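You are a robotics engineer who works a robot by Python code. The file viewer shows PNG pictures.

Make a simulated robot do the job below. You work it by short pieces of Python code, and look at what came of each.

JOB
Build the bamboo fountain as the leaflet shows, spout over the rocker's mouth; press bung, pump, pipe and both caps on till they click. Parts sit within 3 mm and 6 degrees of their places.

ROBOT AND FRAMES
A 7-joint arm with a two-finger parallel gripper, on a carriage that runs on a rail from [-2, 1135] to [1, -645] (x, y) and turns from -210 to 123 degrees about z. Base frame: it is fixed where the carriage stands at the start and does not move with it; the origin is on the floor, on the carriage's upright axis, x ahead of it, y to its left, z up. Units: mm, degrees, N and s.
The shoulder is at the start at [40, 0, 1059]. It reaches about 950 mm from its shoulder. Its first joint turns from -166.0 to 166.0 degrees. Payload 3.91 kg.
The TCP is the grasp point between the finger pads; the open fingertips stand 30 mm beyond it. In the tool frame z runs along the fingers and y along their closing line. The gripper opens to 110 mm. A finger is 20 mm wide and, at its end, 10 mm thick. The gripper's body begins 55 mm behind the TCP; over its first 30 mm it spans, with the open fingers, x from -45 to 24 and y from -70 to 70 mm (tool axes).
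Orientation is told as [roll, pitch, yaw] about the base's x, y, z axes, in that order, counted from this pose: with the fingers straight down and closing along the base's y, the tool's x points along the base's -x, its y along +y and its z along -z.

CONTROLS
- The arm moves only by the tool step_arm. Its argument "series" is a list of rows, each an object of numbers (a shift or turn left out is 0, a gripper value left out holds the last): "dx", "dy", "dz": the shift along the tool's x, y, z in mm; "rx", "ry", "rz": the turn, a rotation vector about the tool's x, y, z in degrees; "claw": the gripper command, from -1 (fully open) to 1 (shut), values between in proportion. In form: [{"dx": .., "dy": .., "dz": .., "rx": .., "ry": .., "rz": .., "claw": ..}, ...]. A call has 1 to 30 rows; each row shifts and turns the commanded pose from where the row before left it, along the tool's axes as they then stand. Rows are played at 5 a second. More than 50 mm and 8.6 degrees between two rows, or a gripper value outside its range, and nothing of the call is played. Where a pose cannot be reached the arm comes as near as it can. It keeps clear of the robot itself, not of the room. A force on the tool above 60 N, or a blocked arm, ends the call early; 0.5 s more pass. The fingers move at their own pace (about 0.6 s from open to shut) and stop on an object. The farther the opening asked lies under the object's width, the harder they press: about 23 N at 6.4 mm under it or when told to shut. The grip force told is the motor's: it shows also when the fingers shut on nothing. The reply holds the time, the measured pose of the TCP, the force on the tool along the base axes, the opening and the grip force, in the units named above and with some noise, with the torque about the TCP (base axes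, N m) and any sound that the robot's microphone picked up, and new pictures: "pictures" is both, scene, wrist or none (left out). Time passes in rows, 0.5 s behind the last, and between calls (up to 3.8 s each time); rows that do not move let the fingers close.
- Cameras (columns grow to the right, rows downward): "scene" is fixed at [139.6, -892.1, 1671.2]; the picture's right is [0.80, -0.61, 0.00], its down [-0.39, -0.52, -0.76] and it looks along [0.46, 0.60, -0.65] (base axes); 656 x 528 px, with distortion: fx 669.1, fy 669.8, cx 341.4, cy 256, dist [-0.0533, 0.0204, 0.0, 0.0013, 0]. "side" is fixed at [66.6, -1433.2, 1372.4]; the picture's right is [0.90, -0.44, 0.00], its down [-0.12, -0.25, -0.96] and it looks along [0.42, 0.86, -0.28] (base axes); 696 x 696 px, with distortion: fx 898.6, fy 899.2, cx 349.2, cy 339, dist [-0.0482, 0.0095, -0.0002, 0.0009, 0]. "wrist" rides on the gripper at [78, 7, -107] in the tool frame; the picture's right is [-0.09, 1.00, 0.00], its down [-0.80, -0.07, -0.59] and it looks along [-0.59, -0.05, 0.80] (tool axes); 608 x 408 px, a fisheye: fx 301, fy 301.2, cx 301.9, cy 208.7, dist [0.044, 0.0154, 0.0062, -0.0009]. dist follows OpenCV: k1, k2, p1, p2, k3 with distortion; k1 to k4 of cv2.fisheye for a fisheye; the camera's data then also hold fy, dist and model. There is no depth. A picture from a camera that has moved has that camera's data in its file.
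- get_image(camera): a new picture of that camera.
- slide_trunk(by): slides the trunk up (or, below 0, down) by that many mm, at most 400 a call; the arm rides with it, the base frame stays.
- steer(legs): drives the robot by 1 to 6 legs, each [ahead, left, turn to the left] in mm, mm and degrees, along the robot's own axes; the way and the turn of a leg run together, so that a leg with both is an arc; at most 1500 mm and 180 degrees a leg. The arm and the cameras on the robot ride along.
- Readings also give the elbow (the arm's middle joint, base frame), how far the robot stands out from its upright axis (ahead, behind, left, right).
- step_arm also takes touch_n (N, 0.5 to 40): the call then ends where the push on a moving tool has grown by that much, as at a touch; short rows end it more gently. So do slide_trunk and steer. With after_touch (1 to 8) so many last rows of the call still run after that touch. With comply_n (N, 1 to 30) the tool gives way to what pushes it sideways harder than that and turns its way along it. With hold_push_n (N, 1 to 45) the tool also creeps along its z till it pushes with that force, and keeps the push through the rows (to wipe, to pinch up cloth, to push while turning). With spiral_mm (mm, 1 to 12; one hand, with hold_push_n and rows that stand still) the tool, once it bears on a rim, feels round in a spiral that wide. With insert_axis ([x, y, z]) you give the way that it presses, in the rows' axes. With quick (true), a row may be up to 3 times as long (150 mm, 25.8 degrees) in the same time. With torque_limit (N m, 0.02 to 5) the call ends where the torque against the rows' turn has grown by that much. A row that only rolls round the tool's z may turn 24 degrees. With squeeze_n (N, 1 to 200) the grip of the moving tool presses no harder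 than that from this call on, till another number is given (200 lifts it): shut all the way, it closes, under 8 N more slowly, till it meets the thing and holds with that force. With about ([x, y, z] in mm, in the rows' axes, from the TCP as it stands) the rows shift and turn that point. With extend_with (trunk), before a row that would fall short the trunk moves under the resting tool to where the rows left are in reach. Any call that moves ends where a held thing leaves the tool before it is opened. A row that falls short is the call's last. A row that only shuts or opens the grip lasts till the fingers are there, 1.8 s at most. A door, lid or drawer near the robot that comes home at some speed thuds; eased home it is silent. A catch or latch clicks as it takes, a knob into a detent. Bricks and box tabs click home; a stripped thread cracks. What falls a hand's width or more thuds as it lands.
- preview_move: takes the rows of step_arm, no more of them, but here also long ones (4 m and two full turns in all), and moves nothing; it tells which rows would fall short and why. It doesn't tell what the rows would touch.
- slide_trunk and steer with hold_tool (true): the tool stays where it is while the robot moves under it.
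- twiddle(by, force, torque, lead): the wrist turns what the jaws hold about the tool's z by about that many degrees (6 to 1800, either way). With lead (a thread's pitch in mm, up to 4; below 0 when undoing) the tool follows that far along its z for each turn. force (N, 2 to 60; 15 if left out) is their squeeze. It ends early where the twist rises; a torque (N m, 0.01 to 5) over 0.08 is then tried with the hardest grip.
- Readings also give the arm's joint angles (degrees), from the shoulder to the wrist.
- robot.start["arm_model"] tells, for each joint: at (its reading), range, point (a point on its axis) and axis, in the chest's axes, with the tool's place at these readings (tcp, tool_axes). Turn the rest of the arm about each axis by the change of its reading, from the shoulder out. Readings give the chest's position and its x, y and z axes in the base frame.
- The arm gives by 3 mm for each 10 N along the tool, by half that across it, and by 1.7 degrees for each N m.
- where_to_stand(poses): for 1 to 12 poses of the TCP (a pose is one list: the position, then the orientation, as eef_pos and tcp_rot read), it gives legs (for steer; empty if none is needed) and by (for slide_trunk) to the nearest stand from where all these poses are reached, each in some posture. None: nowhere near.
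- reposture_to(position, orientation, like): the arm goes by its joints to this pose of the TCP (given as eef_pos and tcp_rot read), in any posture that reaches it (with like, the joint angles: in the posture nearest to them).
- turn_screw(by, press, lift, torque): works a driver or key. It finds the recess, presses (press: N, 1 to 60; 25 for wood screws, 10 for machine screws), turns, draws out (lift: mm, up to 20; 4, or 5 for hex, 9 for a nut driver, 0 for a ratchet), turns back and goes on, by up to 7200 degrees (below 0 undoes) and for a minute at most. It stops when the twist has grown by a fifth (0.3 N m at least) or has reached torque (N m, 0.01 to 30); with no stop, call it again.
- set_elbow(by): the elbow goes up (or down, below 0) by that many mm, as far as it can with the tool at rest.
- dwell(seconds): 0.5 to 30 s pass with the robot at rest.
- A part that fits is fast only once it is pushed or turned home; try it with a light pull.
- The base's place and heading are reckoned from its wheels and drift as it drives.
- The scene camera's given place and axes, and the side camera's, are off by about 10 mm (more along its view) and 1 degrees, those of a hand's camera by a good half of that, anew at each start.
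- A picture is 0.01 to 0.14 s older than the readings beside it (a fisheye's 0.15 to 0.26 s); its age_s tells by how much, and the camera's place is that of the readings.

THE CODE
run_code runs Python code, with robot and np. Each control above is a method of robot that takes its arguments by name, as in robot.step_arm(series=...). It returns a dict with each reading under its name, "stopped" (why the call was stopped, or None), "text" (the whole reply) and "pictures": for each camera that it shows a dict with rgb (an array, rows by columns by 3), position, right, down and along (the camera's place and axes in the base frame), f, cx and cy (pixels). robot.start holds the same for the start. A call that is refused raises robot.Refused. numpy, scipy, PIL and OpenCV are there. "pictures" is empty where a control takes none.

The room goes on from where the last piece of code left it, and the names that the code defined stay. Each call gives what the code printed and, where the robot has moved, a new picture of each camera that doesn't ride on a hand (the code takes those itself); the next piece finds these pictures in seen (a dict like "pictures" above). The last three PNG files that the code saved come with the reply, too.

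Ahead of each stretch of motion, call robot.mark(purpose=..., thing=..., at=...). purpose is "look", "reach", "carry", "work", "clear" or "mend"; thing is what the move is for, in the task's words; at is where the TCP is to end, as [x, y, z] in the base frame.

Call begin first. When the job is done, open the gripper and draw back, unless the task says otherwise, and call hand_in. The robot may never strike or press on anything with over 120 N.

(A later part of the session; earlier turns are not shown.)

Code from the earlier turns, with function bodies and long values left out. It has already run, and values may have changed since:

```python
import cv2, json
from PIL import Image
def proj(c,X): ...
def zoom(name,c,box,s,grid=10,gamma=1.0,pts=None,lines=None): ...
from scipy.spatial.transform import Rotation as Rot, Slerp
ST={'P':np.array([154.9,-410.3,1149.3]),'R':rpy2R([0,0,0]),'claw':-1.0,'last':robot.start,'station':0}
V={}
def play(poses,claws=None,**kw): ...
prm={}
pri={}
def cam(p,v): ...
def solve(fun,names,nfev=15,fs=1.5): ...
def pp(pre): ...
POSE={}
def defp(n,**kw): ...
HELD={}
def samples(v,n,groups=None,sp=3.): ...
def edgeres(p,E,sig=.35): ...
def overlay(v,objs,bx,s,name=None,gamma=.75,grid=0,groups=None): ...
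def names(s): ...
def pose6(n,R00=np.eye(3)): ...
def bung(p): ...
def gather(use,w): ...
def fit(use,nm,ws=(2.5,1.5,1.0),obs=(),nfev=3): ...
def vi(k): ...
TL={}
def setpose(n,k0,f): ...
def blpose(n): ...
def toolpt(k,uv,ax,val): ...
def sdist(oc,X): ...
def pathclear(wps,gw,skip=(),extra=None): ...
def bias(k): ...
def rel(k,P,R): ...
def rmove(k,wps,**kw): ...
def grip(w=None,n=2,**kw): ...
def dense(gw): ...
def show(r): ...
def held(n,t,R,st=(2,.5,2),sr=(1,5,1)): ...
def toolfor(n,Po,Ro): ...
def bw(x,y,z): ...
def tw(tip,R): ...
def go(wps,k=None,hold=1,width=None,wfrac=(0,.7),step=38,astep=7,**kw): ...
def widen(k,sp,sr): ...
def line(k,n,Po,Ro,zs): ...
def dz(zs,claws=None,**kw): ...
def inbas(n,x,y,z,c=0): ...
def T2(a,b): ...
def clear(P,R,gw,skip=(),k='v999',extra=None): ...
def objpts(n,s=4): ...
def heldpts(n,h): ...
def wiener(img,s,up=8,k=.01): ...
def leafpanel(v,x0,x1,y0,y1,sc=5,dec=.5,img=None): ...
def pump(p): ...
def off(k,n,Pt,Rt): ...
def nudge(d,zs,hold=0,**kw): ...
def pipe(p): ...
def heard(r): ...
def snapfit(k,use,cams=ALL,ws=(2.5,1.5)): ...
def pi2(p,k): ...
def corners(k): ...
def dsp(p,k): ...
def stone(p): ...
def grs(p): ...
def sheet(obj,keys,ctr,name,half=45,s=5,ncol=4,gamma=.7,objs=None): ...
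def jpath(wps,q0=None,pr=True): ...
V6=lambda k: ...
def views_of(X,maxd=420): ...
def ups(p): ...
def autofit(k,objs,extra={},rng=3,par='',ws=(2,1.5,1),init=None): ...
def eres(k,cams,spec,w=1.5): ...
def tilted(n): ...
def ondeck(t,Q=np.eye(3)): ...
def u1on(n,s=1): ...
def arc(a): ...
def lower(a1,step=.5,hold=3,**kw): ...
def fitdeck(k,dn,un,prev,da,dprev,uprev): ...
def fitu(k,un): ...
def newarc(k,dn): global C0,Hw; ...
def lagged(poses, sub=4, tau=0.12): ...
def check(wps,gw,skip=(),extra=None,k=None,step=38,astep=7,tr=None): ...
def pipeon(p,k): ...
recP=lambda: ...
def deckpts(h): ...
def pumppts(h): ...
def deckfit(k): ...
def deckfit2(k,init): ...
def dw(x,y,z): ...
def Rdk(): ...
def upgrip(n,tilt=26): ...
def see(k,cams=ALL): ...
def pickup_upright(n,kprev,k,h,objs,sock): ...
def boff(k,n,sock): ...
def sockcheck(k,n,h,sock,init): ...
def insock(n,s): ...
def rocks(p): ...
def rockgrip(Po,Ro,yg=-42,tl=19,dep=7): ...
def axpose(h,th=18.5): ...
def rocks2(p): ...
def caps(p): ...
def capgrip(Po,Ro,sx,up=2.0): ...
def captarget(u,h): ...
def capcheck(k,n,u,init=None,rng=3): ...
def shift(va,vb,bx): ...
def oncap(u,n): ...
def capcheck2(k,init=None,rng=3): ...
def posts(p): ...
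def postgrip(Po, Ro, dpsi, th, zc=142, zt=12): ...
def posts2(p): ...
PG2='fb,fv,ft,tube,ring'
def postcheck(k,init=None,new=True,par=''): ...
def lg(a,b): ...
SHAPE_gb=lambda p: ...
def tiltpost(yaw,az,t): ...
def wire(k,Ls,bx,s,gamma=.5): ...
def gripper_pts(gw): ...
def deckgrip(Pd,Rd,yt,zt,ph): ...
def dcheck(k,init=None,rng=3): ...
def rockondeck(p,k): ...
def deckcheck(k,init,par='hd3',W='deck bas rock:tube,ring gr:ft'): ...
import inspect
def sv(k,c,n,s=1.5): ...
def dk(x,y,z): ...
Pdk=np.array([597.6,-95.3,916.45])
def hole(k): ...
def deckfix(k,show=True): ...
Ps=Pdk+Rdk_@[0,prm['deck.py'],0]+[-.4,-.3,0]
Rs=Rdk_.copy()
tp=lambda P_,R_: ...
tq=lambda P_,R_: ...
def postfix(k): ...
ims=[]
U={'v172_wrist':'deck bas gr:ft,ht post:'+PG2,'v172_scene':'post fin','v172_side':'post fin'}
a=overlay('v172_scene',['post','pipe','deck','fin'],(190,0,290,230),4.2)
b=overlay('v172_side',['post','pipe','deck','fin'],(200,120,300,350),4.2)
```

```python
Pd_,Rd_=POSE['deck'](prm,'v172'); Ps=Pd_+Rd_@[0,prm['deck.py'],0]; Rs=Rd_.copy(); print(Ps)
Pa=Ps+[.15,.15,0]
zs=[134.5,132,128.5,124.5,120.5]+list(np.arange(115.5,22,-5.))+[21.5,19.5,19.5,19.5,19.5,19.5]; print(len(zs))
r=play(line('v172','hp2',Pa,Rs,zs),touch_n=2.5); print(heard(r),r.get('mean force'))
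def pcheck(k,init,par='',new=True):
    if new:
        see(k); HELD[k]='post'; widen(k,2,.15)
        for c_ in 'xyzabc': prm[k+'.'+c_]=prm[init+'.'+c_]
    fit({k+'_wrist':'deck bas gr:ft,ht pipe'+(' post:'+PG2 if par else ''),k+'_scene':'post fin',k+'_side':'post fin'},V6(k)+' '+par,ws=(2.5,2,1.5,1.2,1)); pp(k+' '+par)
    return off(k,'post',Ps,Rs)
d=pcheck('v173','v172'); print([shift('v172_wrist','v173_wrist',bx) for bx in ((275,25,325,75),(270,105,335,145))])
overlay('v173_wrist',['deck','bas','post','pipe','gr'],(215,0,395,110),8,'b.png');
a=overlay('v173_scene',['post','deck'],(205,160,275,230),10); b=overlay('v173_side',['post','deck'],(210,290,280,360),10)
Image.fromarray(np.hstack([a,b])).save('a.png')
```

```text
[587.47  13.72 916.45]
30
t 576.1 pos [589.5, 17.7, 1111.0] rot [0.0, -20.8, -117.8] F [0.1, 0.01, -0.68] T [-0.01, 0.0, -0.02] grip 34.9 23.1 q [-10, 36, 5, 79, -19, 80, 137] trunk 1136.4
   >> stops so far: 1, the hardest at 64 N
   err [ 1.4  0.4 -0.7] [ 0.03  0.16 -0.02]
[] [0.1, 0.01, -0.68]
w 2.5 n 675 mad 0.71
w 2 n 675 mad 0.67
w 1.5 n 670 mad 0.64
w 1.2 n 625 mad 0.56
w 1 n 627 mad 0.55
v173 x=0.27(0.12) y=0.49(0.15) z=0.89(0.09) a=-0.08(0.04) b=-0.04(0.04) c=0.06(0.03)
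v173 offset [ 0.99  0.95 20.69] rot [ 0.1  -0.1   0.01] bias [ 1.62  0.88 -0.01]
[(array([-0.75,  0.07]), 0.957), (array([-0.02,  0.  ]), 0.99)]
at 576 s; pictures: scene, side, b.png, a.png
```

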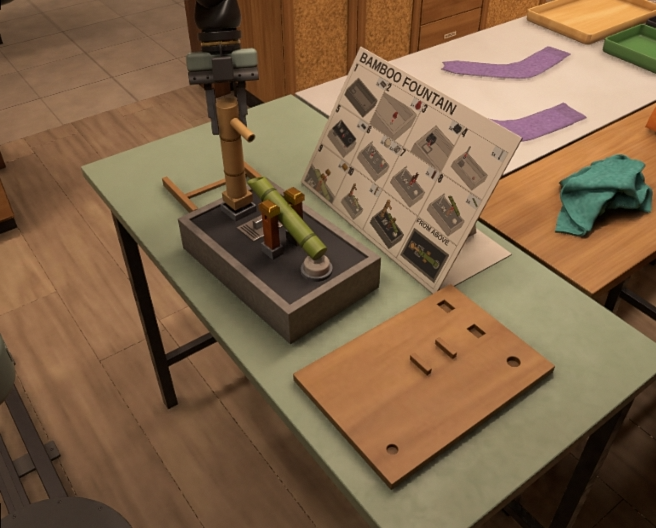

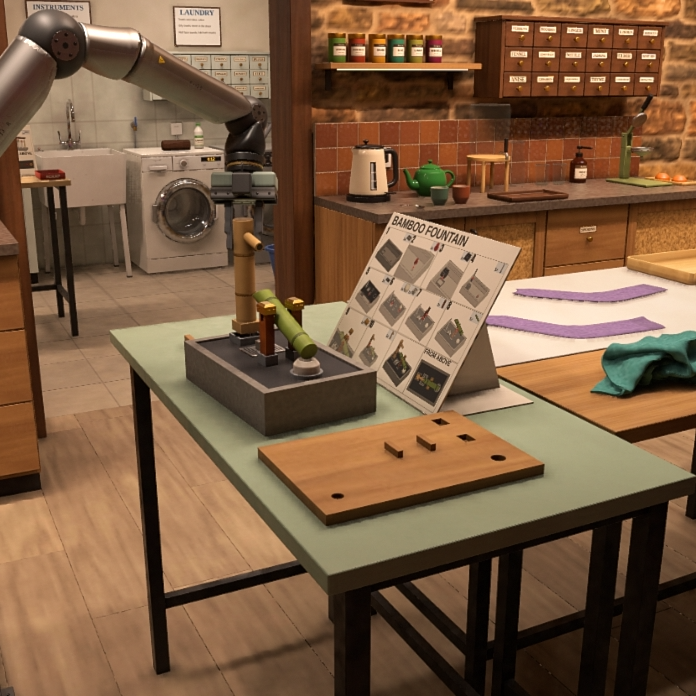

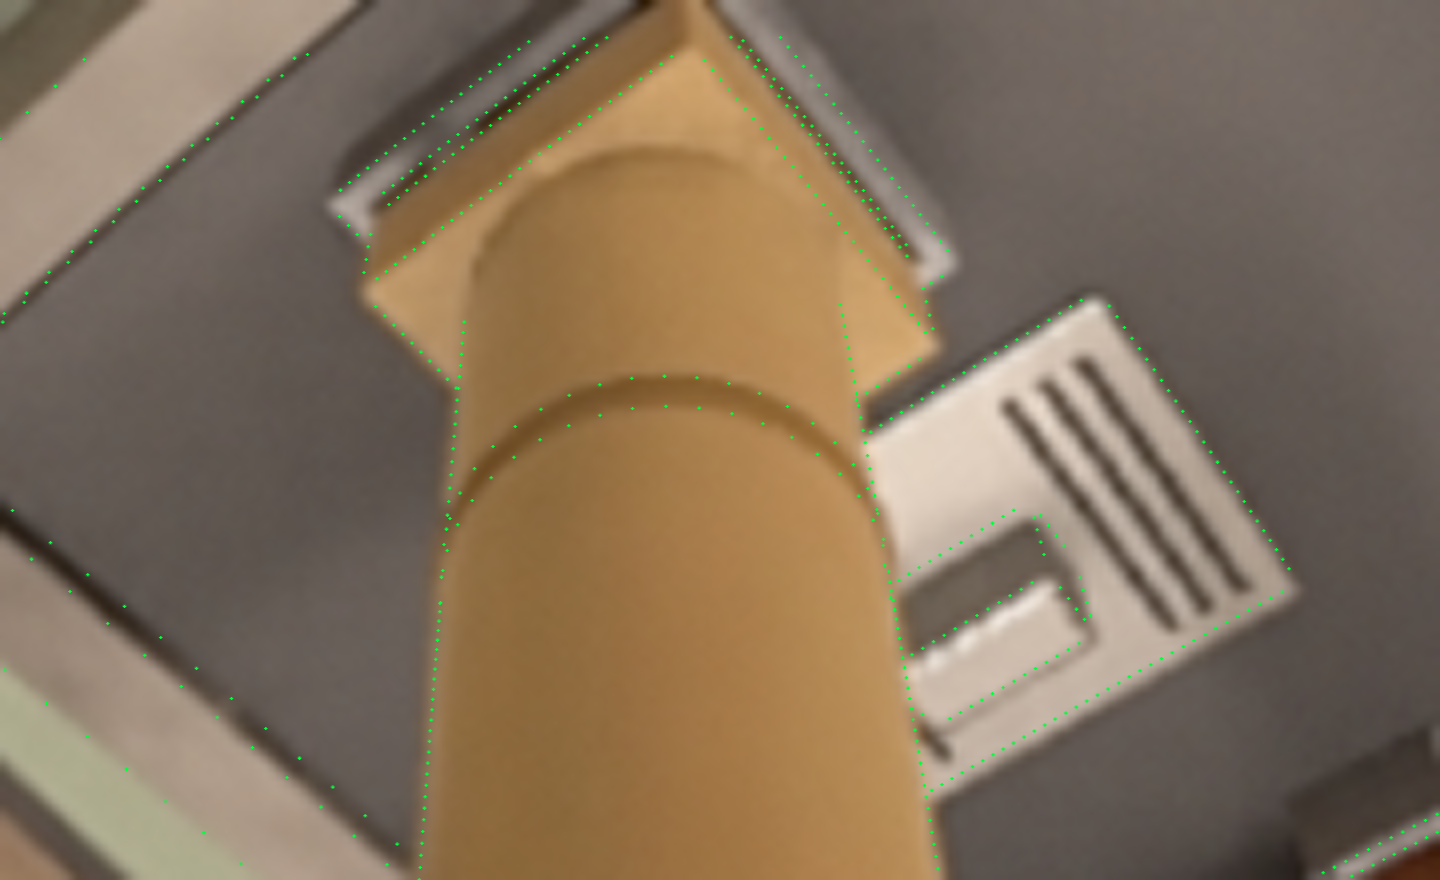

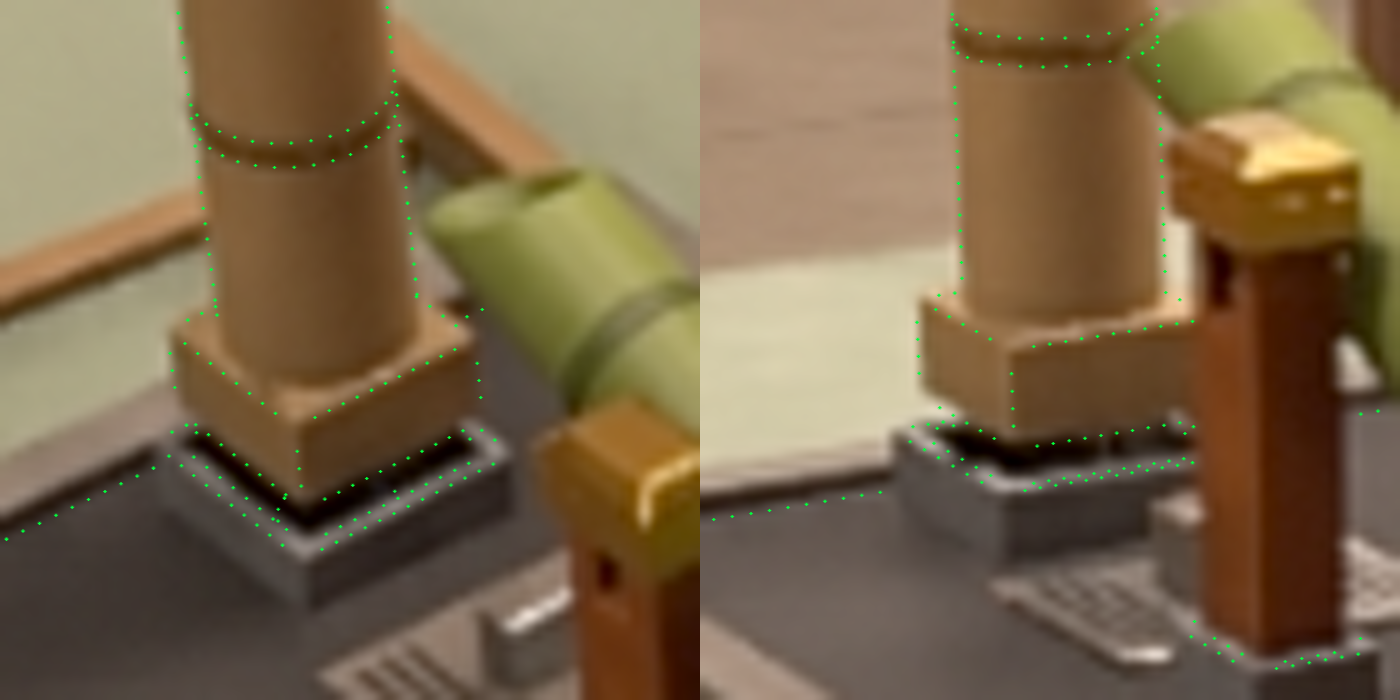

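```python
dd=Rs@np.array([-.85,-.85,0])
r=nudge(dd[:2],[-1.5,-3,-3.8],hold=3,touch_n=2.5); print(heard(r),r.get('mean force'))
d=pcheck('v174','v173')
def wsh(a,b): print('socket px',[shift(a+'_wrist',b+'_wrist',bx)[0].round(2).tolist() for bx in ((335,35,385,95),(218,2,250,40))])
overlay('v174_wrist',['deck','bas','post','pipe','gr'],(235,0,355,70),12,'b.png');
```

```text
t 577.5 pos [589.1, 17.7, 1107.4] rot [0.0, -20.8, -117.8] F [-0.24, -0.15, -0.73] T [-0.02, -0.01, 0.0] grip 34.9 22.9 q [-10, 36, 5, 79, -19, 79, 137] trunk 1136.4
   >> stops so far: 1, the hardest at 64 N
   err [ 1.8  1.3 -0.5] [ 0.03  0.16 -0.02]
[] [-0.24, -0.15, -0.73]
w 2.5 n 671 mad 0.71
w 2 n 675 mad 0.72
w 1.5 n 669 mad 0.72
w 1.2 n 617 mad 0.62
w 1 n 619 mad 0.57
v174 x=-0.07(0.12) y=-0.24(0.14) z=0.38(0.09) a=-0.20(0.04) b=0.02(0.04) c=0.11(0.03)
v174 offset [ 0.15 -0.09 16.71] rot [ 0.01 -0.02  0.05] bias [ 1.88  0.97 -0.2 ]
at 578 s; pictures: scene, side, b.png
```

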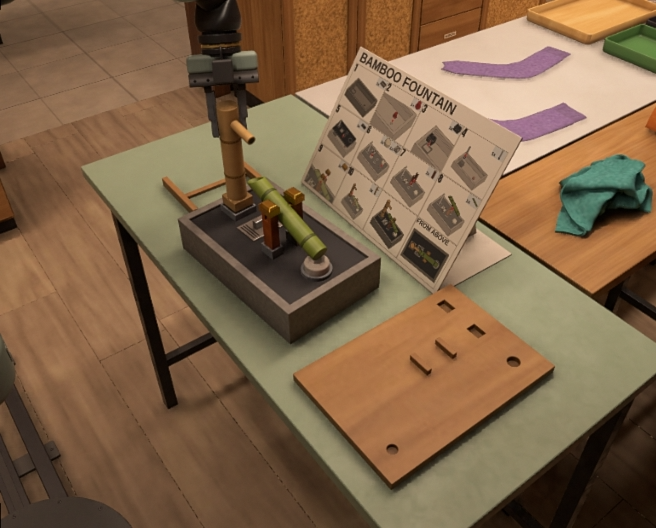

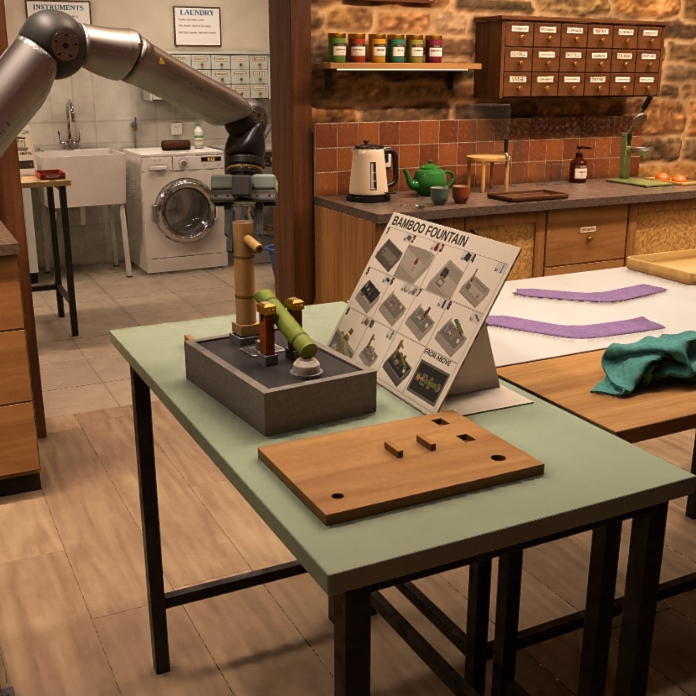

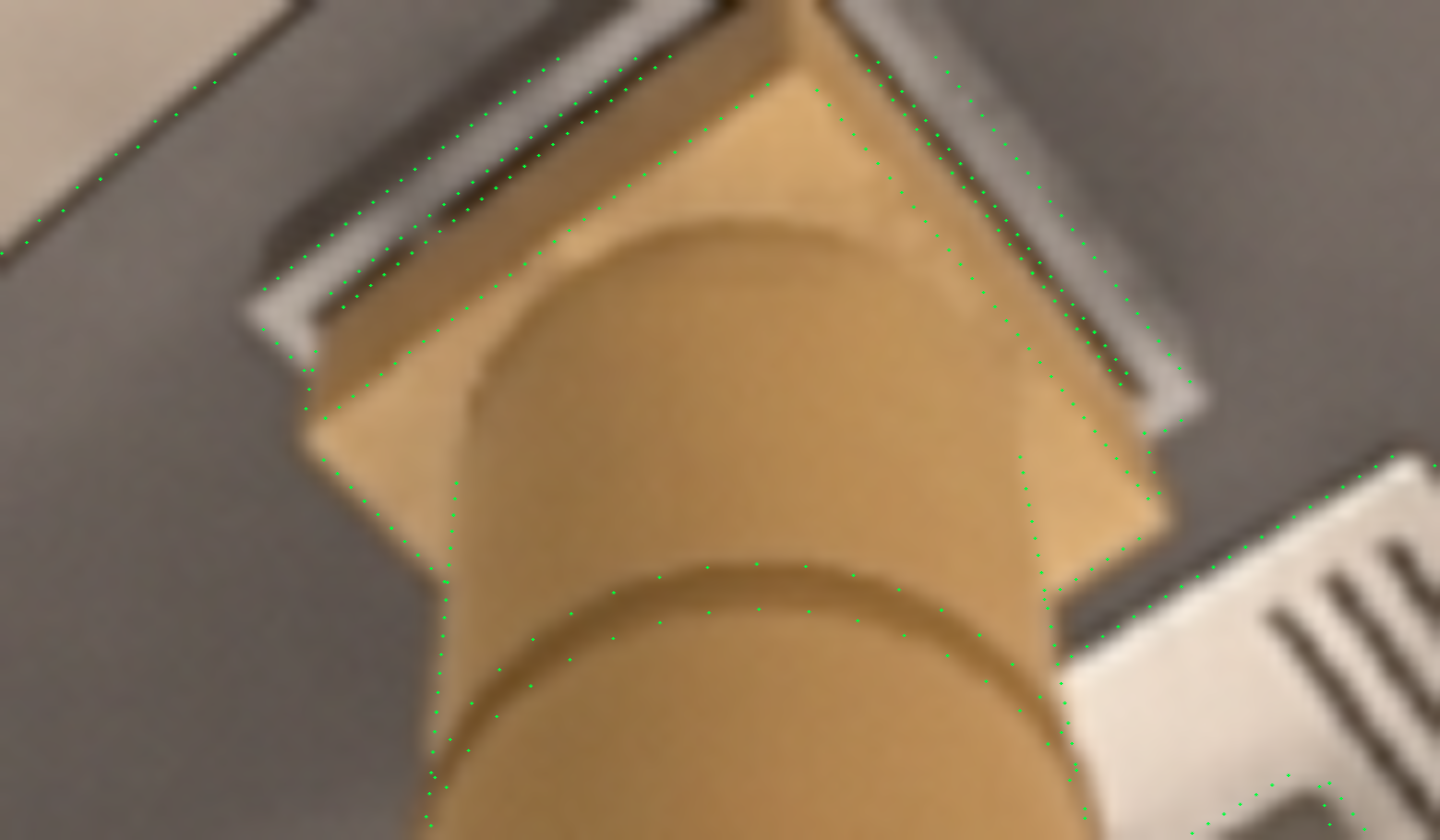

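```python
r=dz([-1,-2,-3,-4.2,-5.8,-7.6,-9.4,-10.7,-10.7,-10.7,-10.7],touch_n=2.2); print(heard(r),r.get('mean force'))
d=pcheck('v175','v174')
overlay('v175_wrist',['deck','bas','post','pipe','gr'],(235,0,355,70),12,'b.png');
```

```text
t 578.9 pos [587.2, 17.5, 1104.4] rot [0.0, -20.8, -117.8] F [-0.1, 0.6, 0.4] T [0.03, 0.02, 0.0] grip 34.9 23.4 q [-10, 36, 5, 80, -19, 79, 138] trunk 1136.4
   >> stops so far: 1, the hardest at 64 N
   >> stopped in row 4: the force on the tool changed by as much as was asked; the commanded pose now lies on the row's line, as far along as the tool got
[] None
w 2.5 n 659 mad 0.84
w 2 n 657 mad 0.78
w 1.5 n 655 mad 0.75
w 1.2 n 593 mad 0.57
w 1 n 608 mad 0.56
v175 x=1.22(0.12) y=1.01(0.15) z=0.94(0.09) a=-0.18(0.04) b=-0.08(0.04) c=0.15(0.03)
v175 offset [-0.38  0.8  14.14] rot [ 0.   -0.09  0.05] bias [1.17 0.73 0.73]
at 579 s; pictures: scene, side, b.png
```

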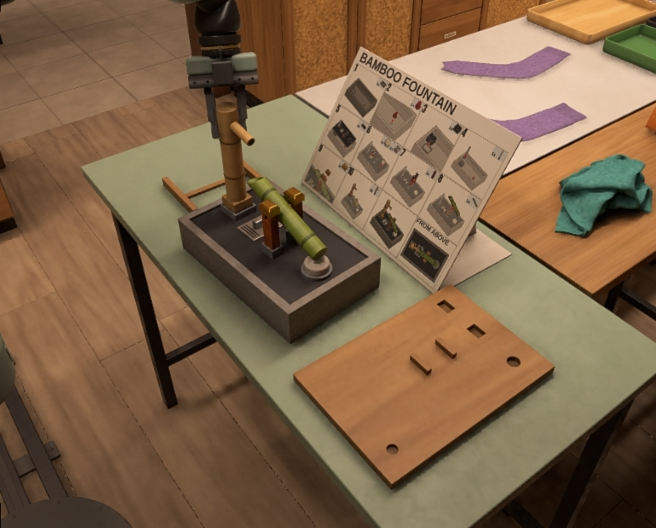

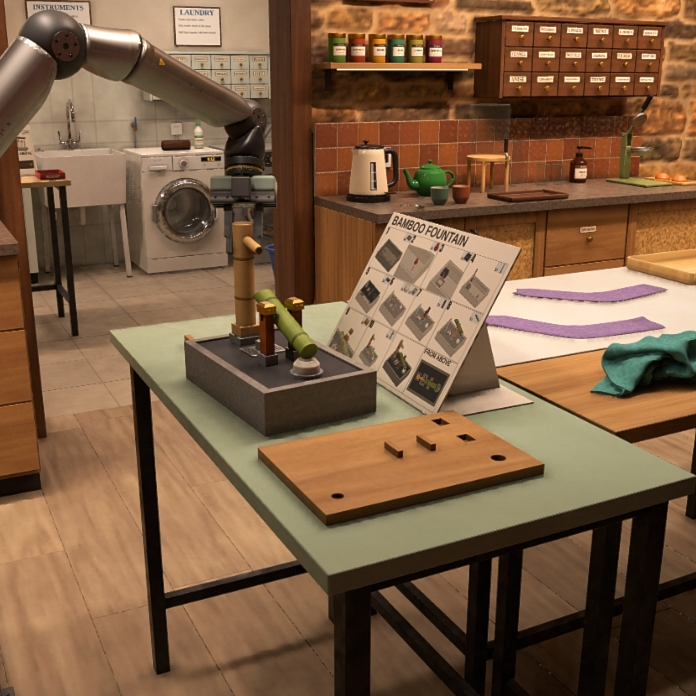

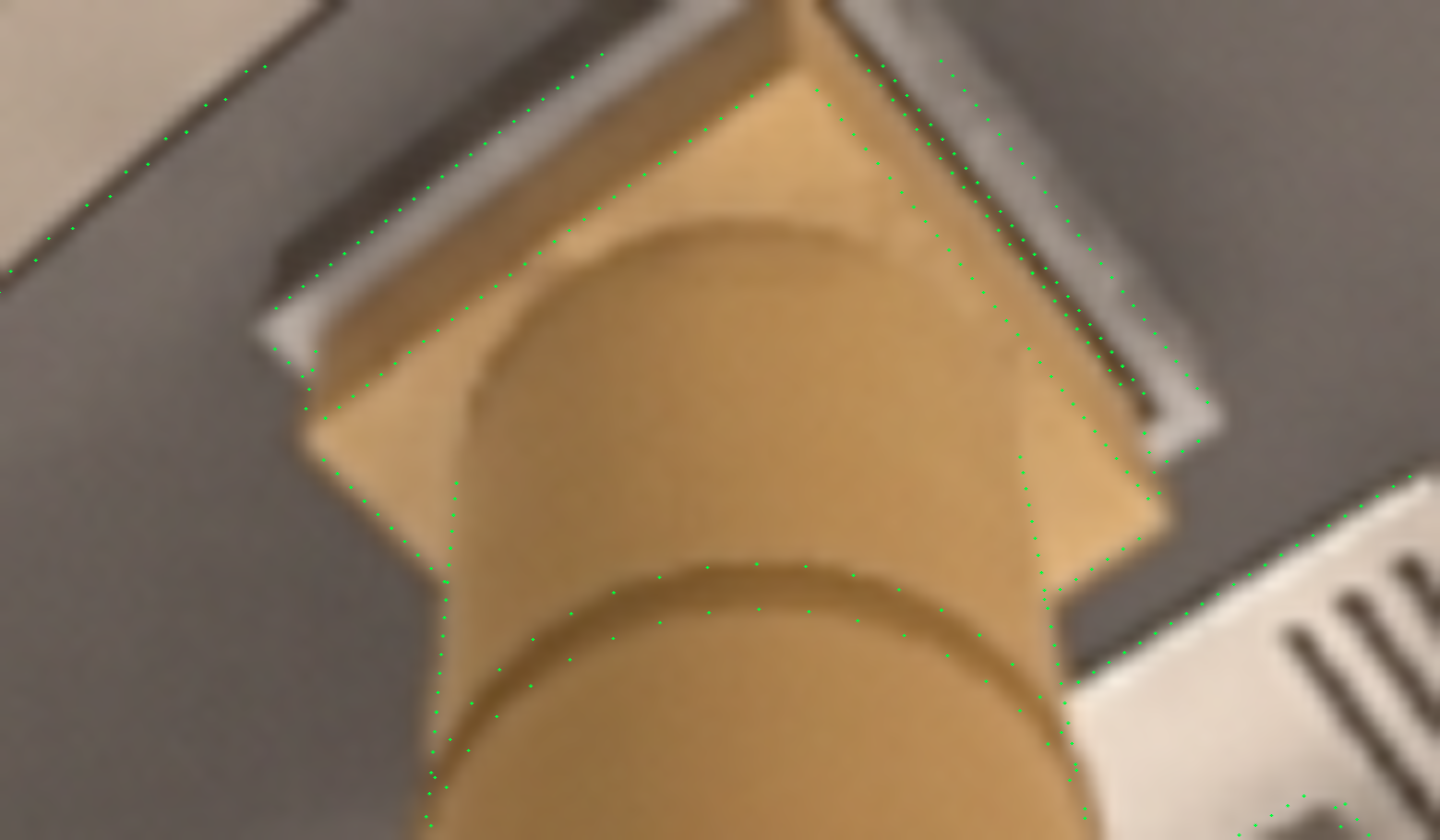

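```python
dd=Rs@np.array([.45,-.85,0])
r=nudge(dd[:2],[.3,.3,-.4,-1.2,-2],hold=3,touch_n=2.5); print(heard(r),r.get('mean force'))
d=pcheck('v176','v175')
overlay('v176_wrist',['deck','bas','post','pipe','gr'],(235,0,355,70),12,'b.png');
```

```text
t 580.5 pos [588.8, 16.3, 1105.3] rot [0.0, -20.8, -117.8] F [-0.7, 0.3, -0.1] T [0.02, 0.01, 0.04] grip 34.9 23.1 q [-10, 36, 5, 80, -19, 79, 137] trunk 1136.4
   >> stops so far: 1, the hardest at 64 N
   >> stopped in row 5: the force on the tool changed by as much as was asked; the commanded pose now lies on the row's line, as far along as the tool got
[] None
w 2.5 n 670 mad 0.69
w 2 n 656 mad 0.65
w 1.5 n 662 mad 0.67
w 1.2 n 622 mad 0.59
w 1 n 626 mad 0.61
v176 x=0.37(0.12) y=0.25(0.14) z=-0.25(0.09) a=-0.23(0.04) b=-0.05(0.04) c=0.16(0.03)
v176 offset [ 0.24 -0.92 14.17] rot [-0.   -0.07  0.04] bias [ 0.37  0.29 -0.14]
at 580 s; pictures: scene, side, b.png
```

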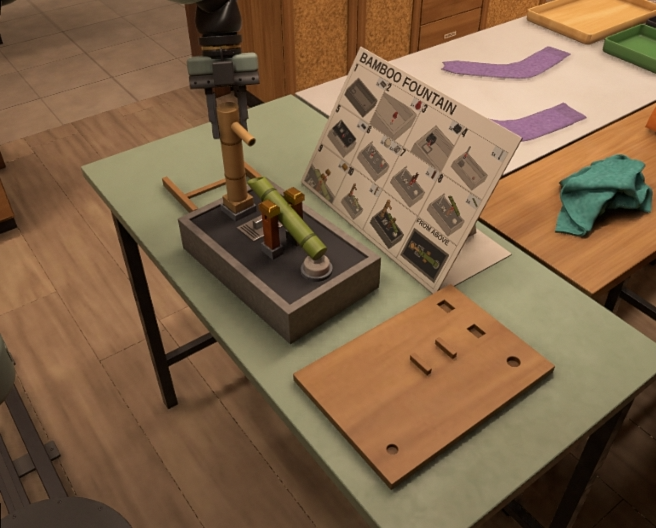

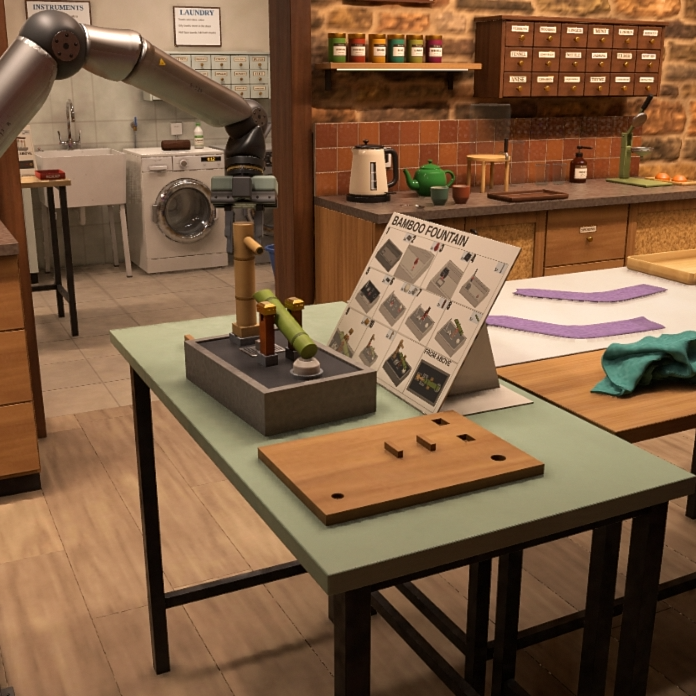

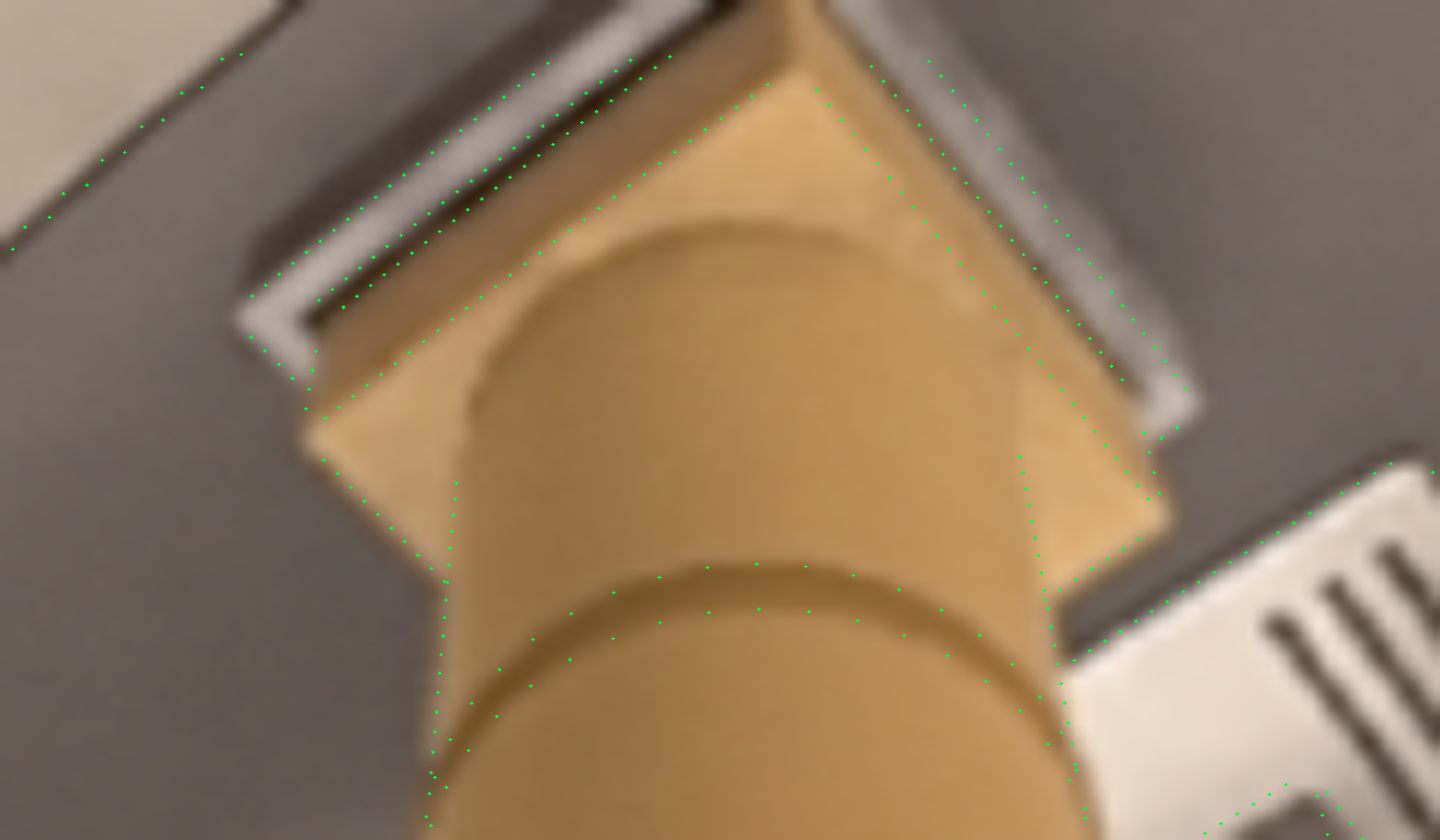

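```python
P0=ST['P'].copy(); R=ST['R']
r=play([(P0+Rs@np.array(v),R) for v in ((0,.25,-.2),(-.1,.5,-.4),(-.15,.7,-.6),(-.15,.7,-.8),(-.15,.7,-.8),(-.15,.7,-.8))],touch_n=3.2); print(heard(r),r.get('mean force'))
d=pcheck('v177','v176')
overlay('v177_wrist',['deck','bas','post','pipe','gr'],(235,0,355,70),12,'b.png');
```

```text
t 581.8 pos [588.4, 17.6, 1104.8] rot [0.1, -20.9, -117.8] F [0.17, 0.28, -0.73] T [-0.05, -0.03, -0.03] grip 34.9 23.4 q [-10, 36, 5, 80, -19, 79, 137] trunk 1136.4
   >> stops so far: 1, the hardest at 64 N
   err [-0.2  0.6  0.3] [-0.13 -0.04  0.04]
[] [0.17, 0.28, -0.73]
w 2.5 n 674 mad 0.72
w 2 n 672 mad 0.73
w 1.5 n 668 mad 0.71
w 1.2 n 608 mad 0.6
w 1 n 618 mad 0.62
v177 x=0.25(0.12) y=-0.04(0.14) z=-0.08(0.10) a=-0.13(0.04) b=-0.10(0.04) c=0.09(0.03)
v177 offset [ 0.24  0.21 13.8 ] rot [-0.   -0.13  0.  ] bias [0.31 0.72 0.3 ]
at 582 s; pictures: scene, side, b.png
```

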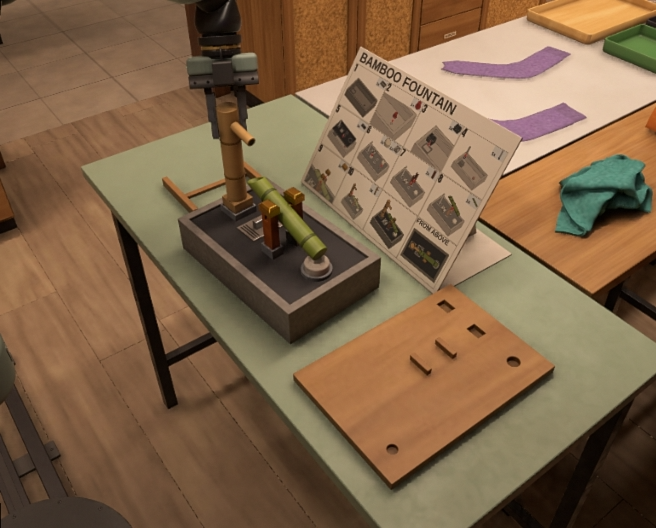

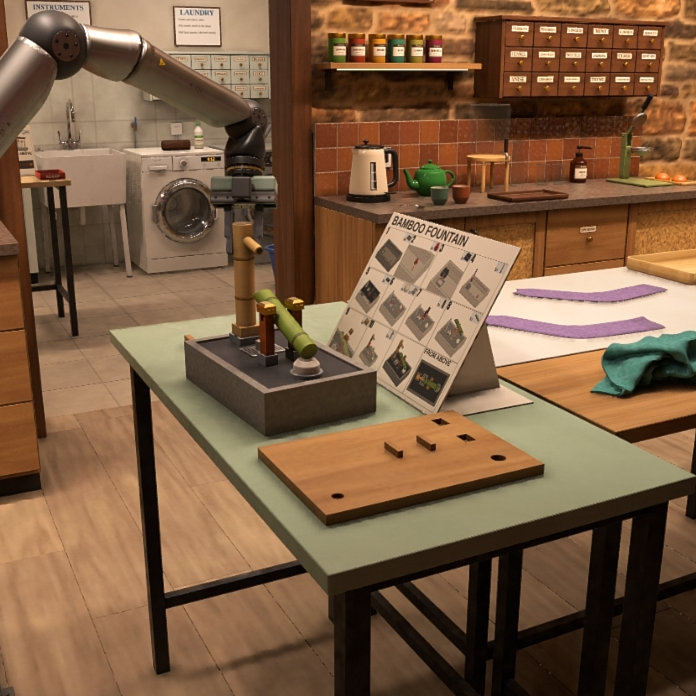

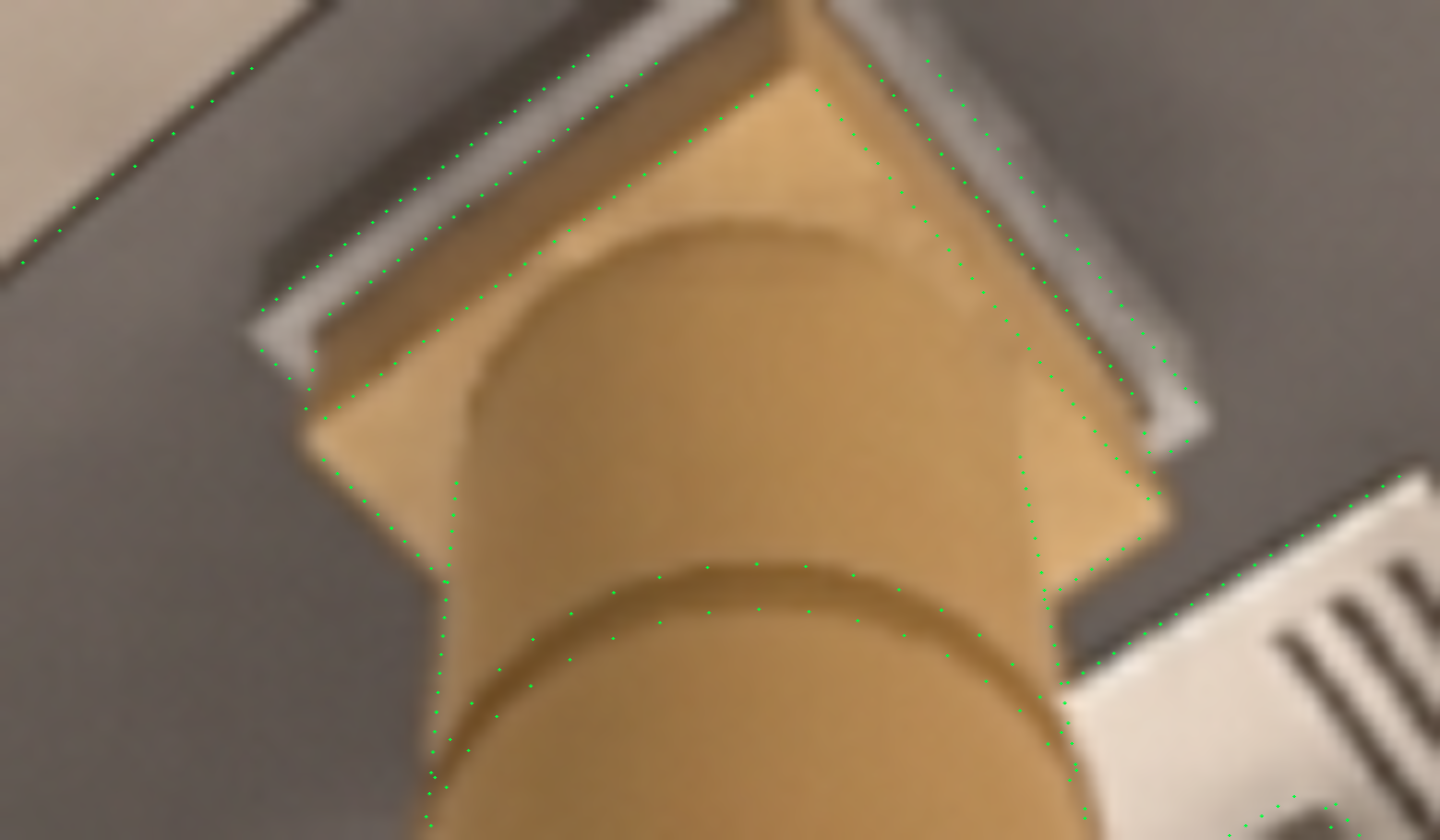

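```python
r=dz([-1,-2.2,-3.8,-5.5,-7.2,-8.5,-9,-9,-9,-9],touch_n=2.5); print(heard(r),r.get('mean force'))
d=pcheck('v178','v177')
overlay('v178_wrist',['deck','bas','post','pipe','gr'],(235,0,355,70),12,'b.png');
```

```text
t 584.0 pos [589.0, 19.1, 1095.4] rot [0.0, -21.1, -117.7] F [0.12, -0.31, -0.71] T [-0.08, 0.04, 0.02] grip 34.9 23.0 q [-10, 37, 5, 80, -19, 78, 138] trunk 1136.4
   >> stops so far: 1, the hardest at 64 N
   err [ 0.4  2.1 -0.1] [-0.27  0.14  0.1 ]
[] [0.12, -0.31, -0.71]
w 2.5 n 682 mad 0.71
w 2 n 696 mad 0.68
w 1.5 n 694 mad 0.66
w 1.2 n 627 mad 0.53
w 1 n 651 mad 0.57
v178 x=0.46(0.11) y=-0.50(0.13) z=-0.28(0.09) a=-0.07(0.04) b=-0.07(0.04) c=0.14(0.03)
v178 offset [0.26 0.2  4.12] rot [-0.1  -0.    0.12] bias [ 0.68  1.05 -0.4 ]
at 584 s; pictures: scene, side, b.png
```

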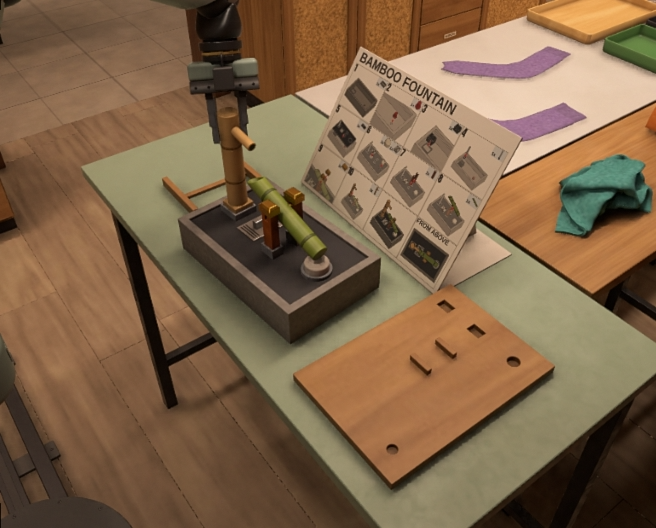

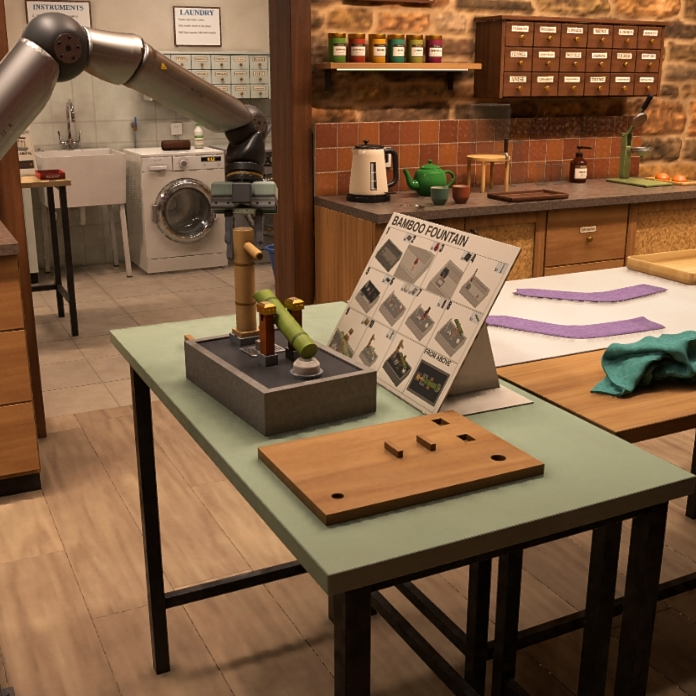

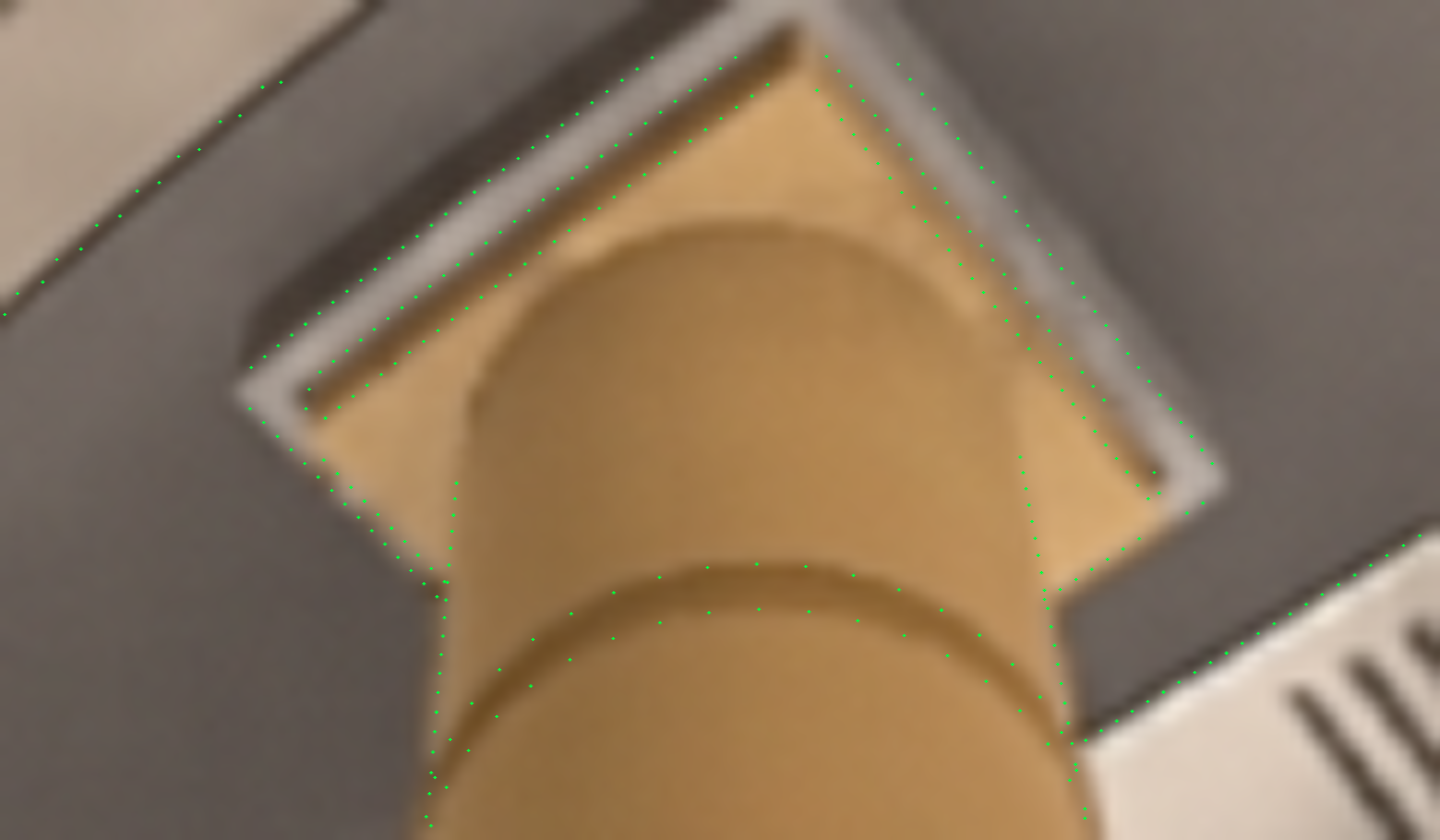

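```python
r=dz([-.6,-1.2]); print(heard(r))
r=dz([0,-.4,-.8,-1.2,-1.6,-2.1,-2.6,-3.1,-3.6,-4.0,-4.0,-4.0,-4.0],squeeze_n=2,touch_n=3); print(heard(r),r.get('mean force'))
print([shift('v178_wrist',see('v179')+'_wrist',bx) for bx in ((275,25,325,75),(270,105,335,145))])
HELD['v179']='post'; widen('v179',2,.15)
for c_ in 'xyzabc': prm['v179.'+c_]=prm['v178.'+c_]
postfix('v178'); postfix('v179')
a=zoom(None,V['v178_wrist'],(235,0,355,160),6,0,.75); b=zoom(None,V['v179_wrist'],(235,0,355,160),6,0,.75)
Image.fromarray(np.hstack([a,b])).save('a.png')
```

```text
t 584.6 pos [589.1, 18.9, 1093.6] rot [0.1, -21.0, -117.8] F [-0.1, 0.5, -0.1] T [-0.06, 0.04, 0.04] grip 34.9 22.9 q [-10, 37, 5, 80, -19, 78, 138] trunk 1136.4
   >> stops so far: 1, the hardest at 64 N
   err [ 0.5  1.9 -0.7] [-0.22  0.01  0.04]
[]
t 586.9 pos [588.6, 17.9, 1092.8] rot [0.1, -21.0, -117.8] F [0.2, 0.2, -0.5] T [0.0, -0.04, 0.03] grip 35.1 2.9 q [-10, 37, 4, 80, -19, 77, 138] trunk 1136.4
   >> stops so far: 1, the hardest at 64 N
   >> stopped in row 9: the force on the tool changed by as much as was asked; the commanded pose now lies on the row's line, as far along as the tool got
[] None
[(array([ 0.05, -0.08]), 0.988), (array([0.19, 0.44]), 0.99)]
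v178 model [0.26 0.2  4.12] fixed cams [0.47 0.81 4.29] [ 0.42 -0.13 -0.64] sd [np.float64(0.23), np.float64(0.48), np.float64(0.23)] n 169
v179 model [-0.02 -0.77  1.3 ] fixed cams [0.17 0.58 2.04] [ 0.61 -0.41  0.45] sd [np.float64(0.24), np.float64(0.48), np.float64(0.22)] n 153
at 587 s; pictures: scene, side, a.png
```

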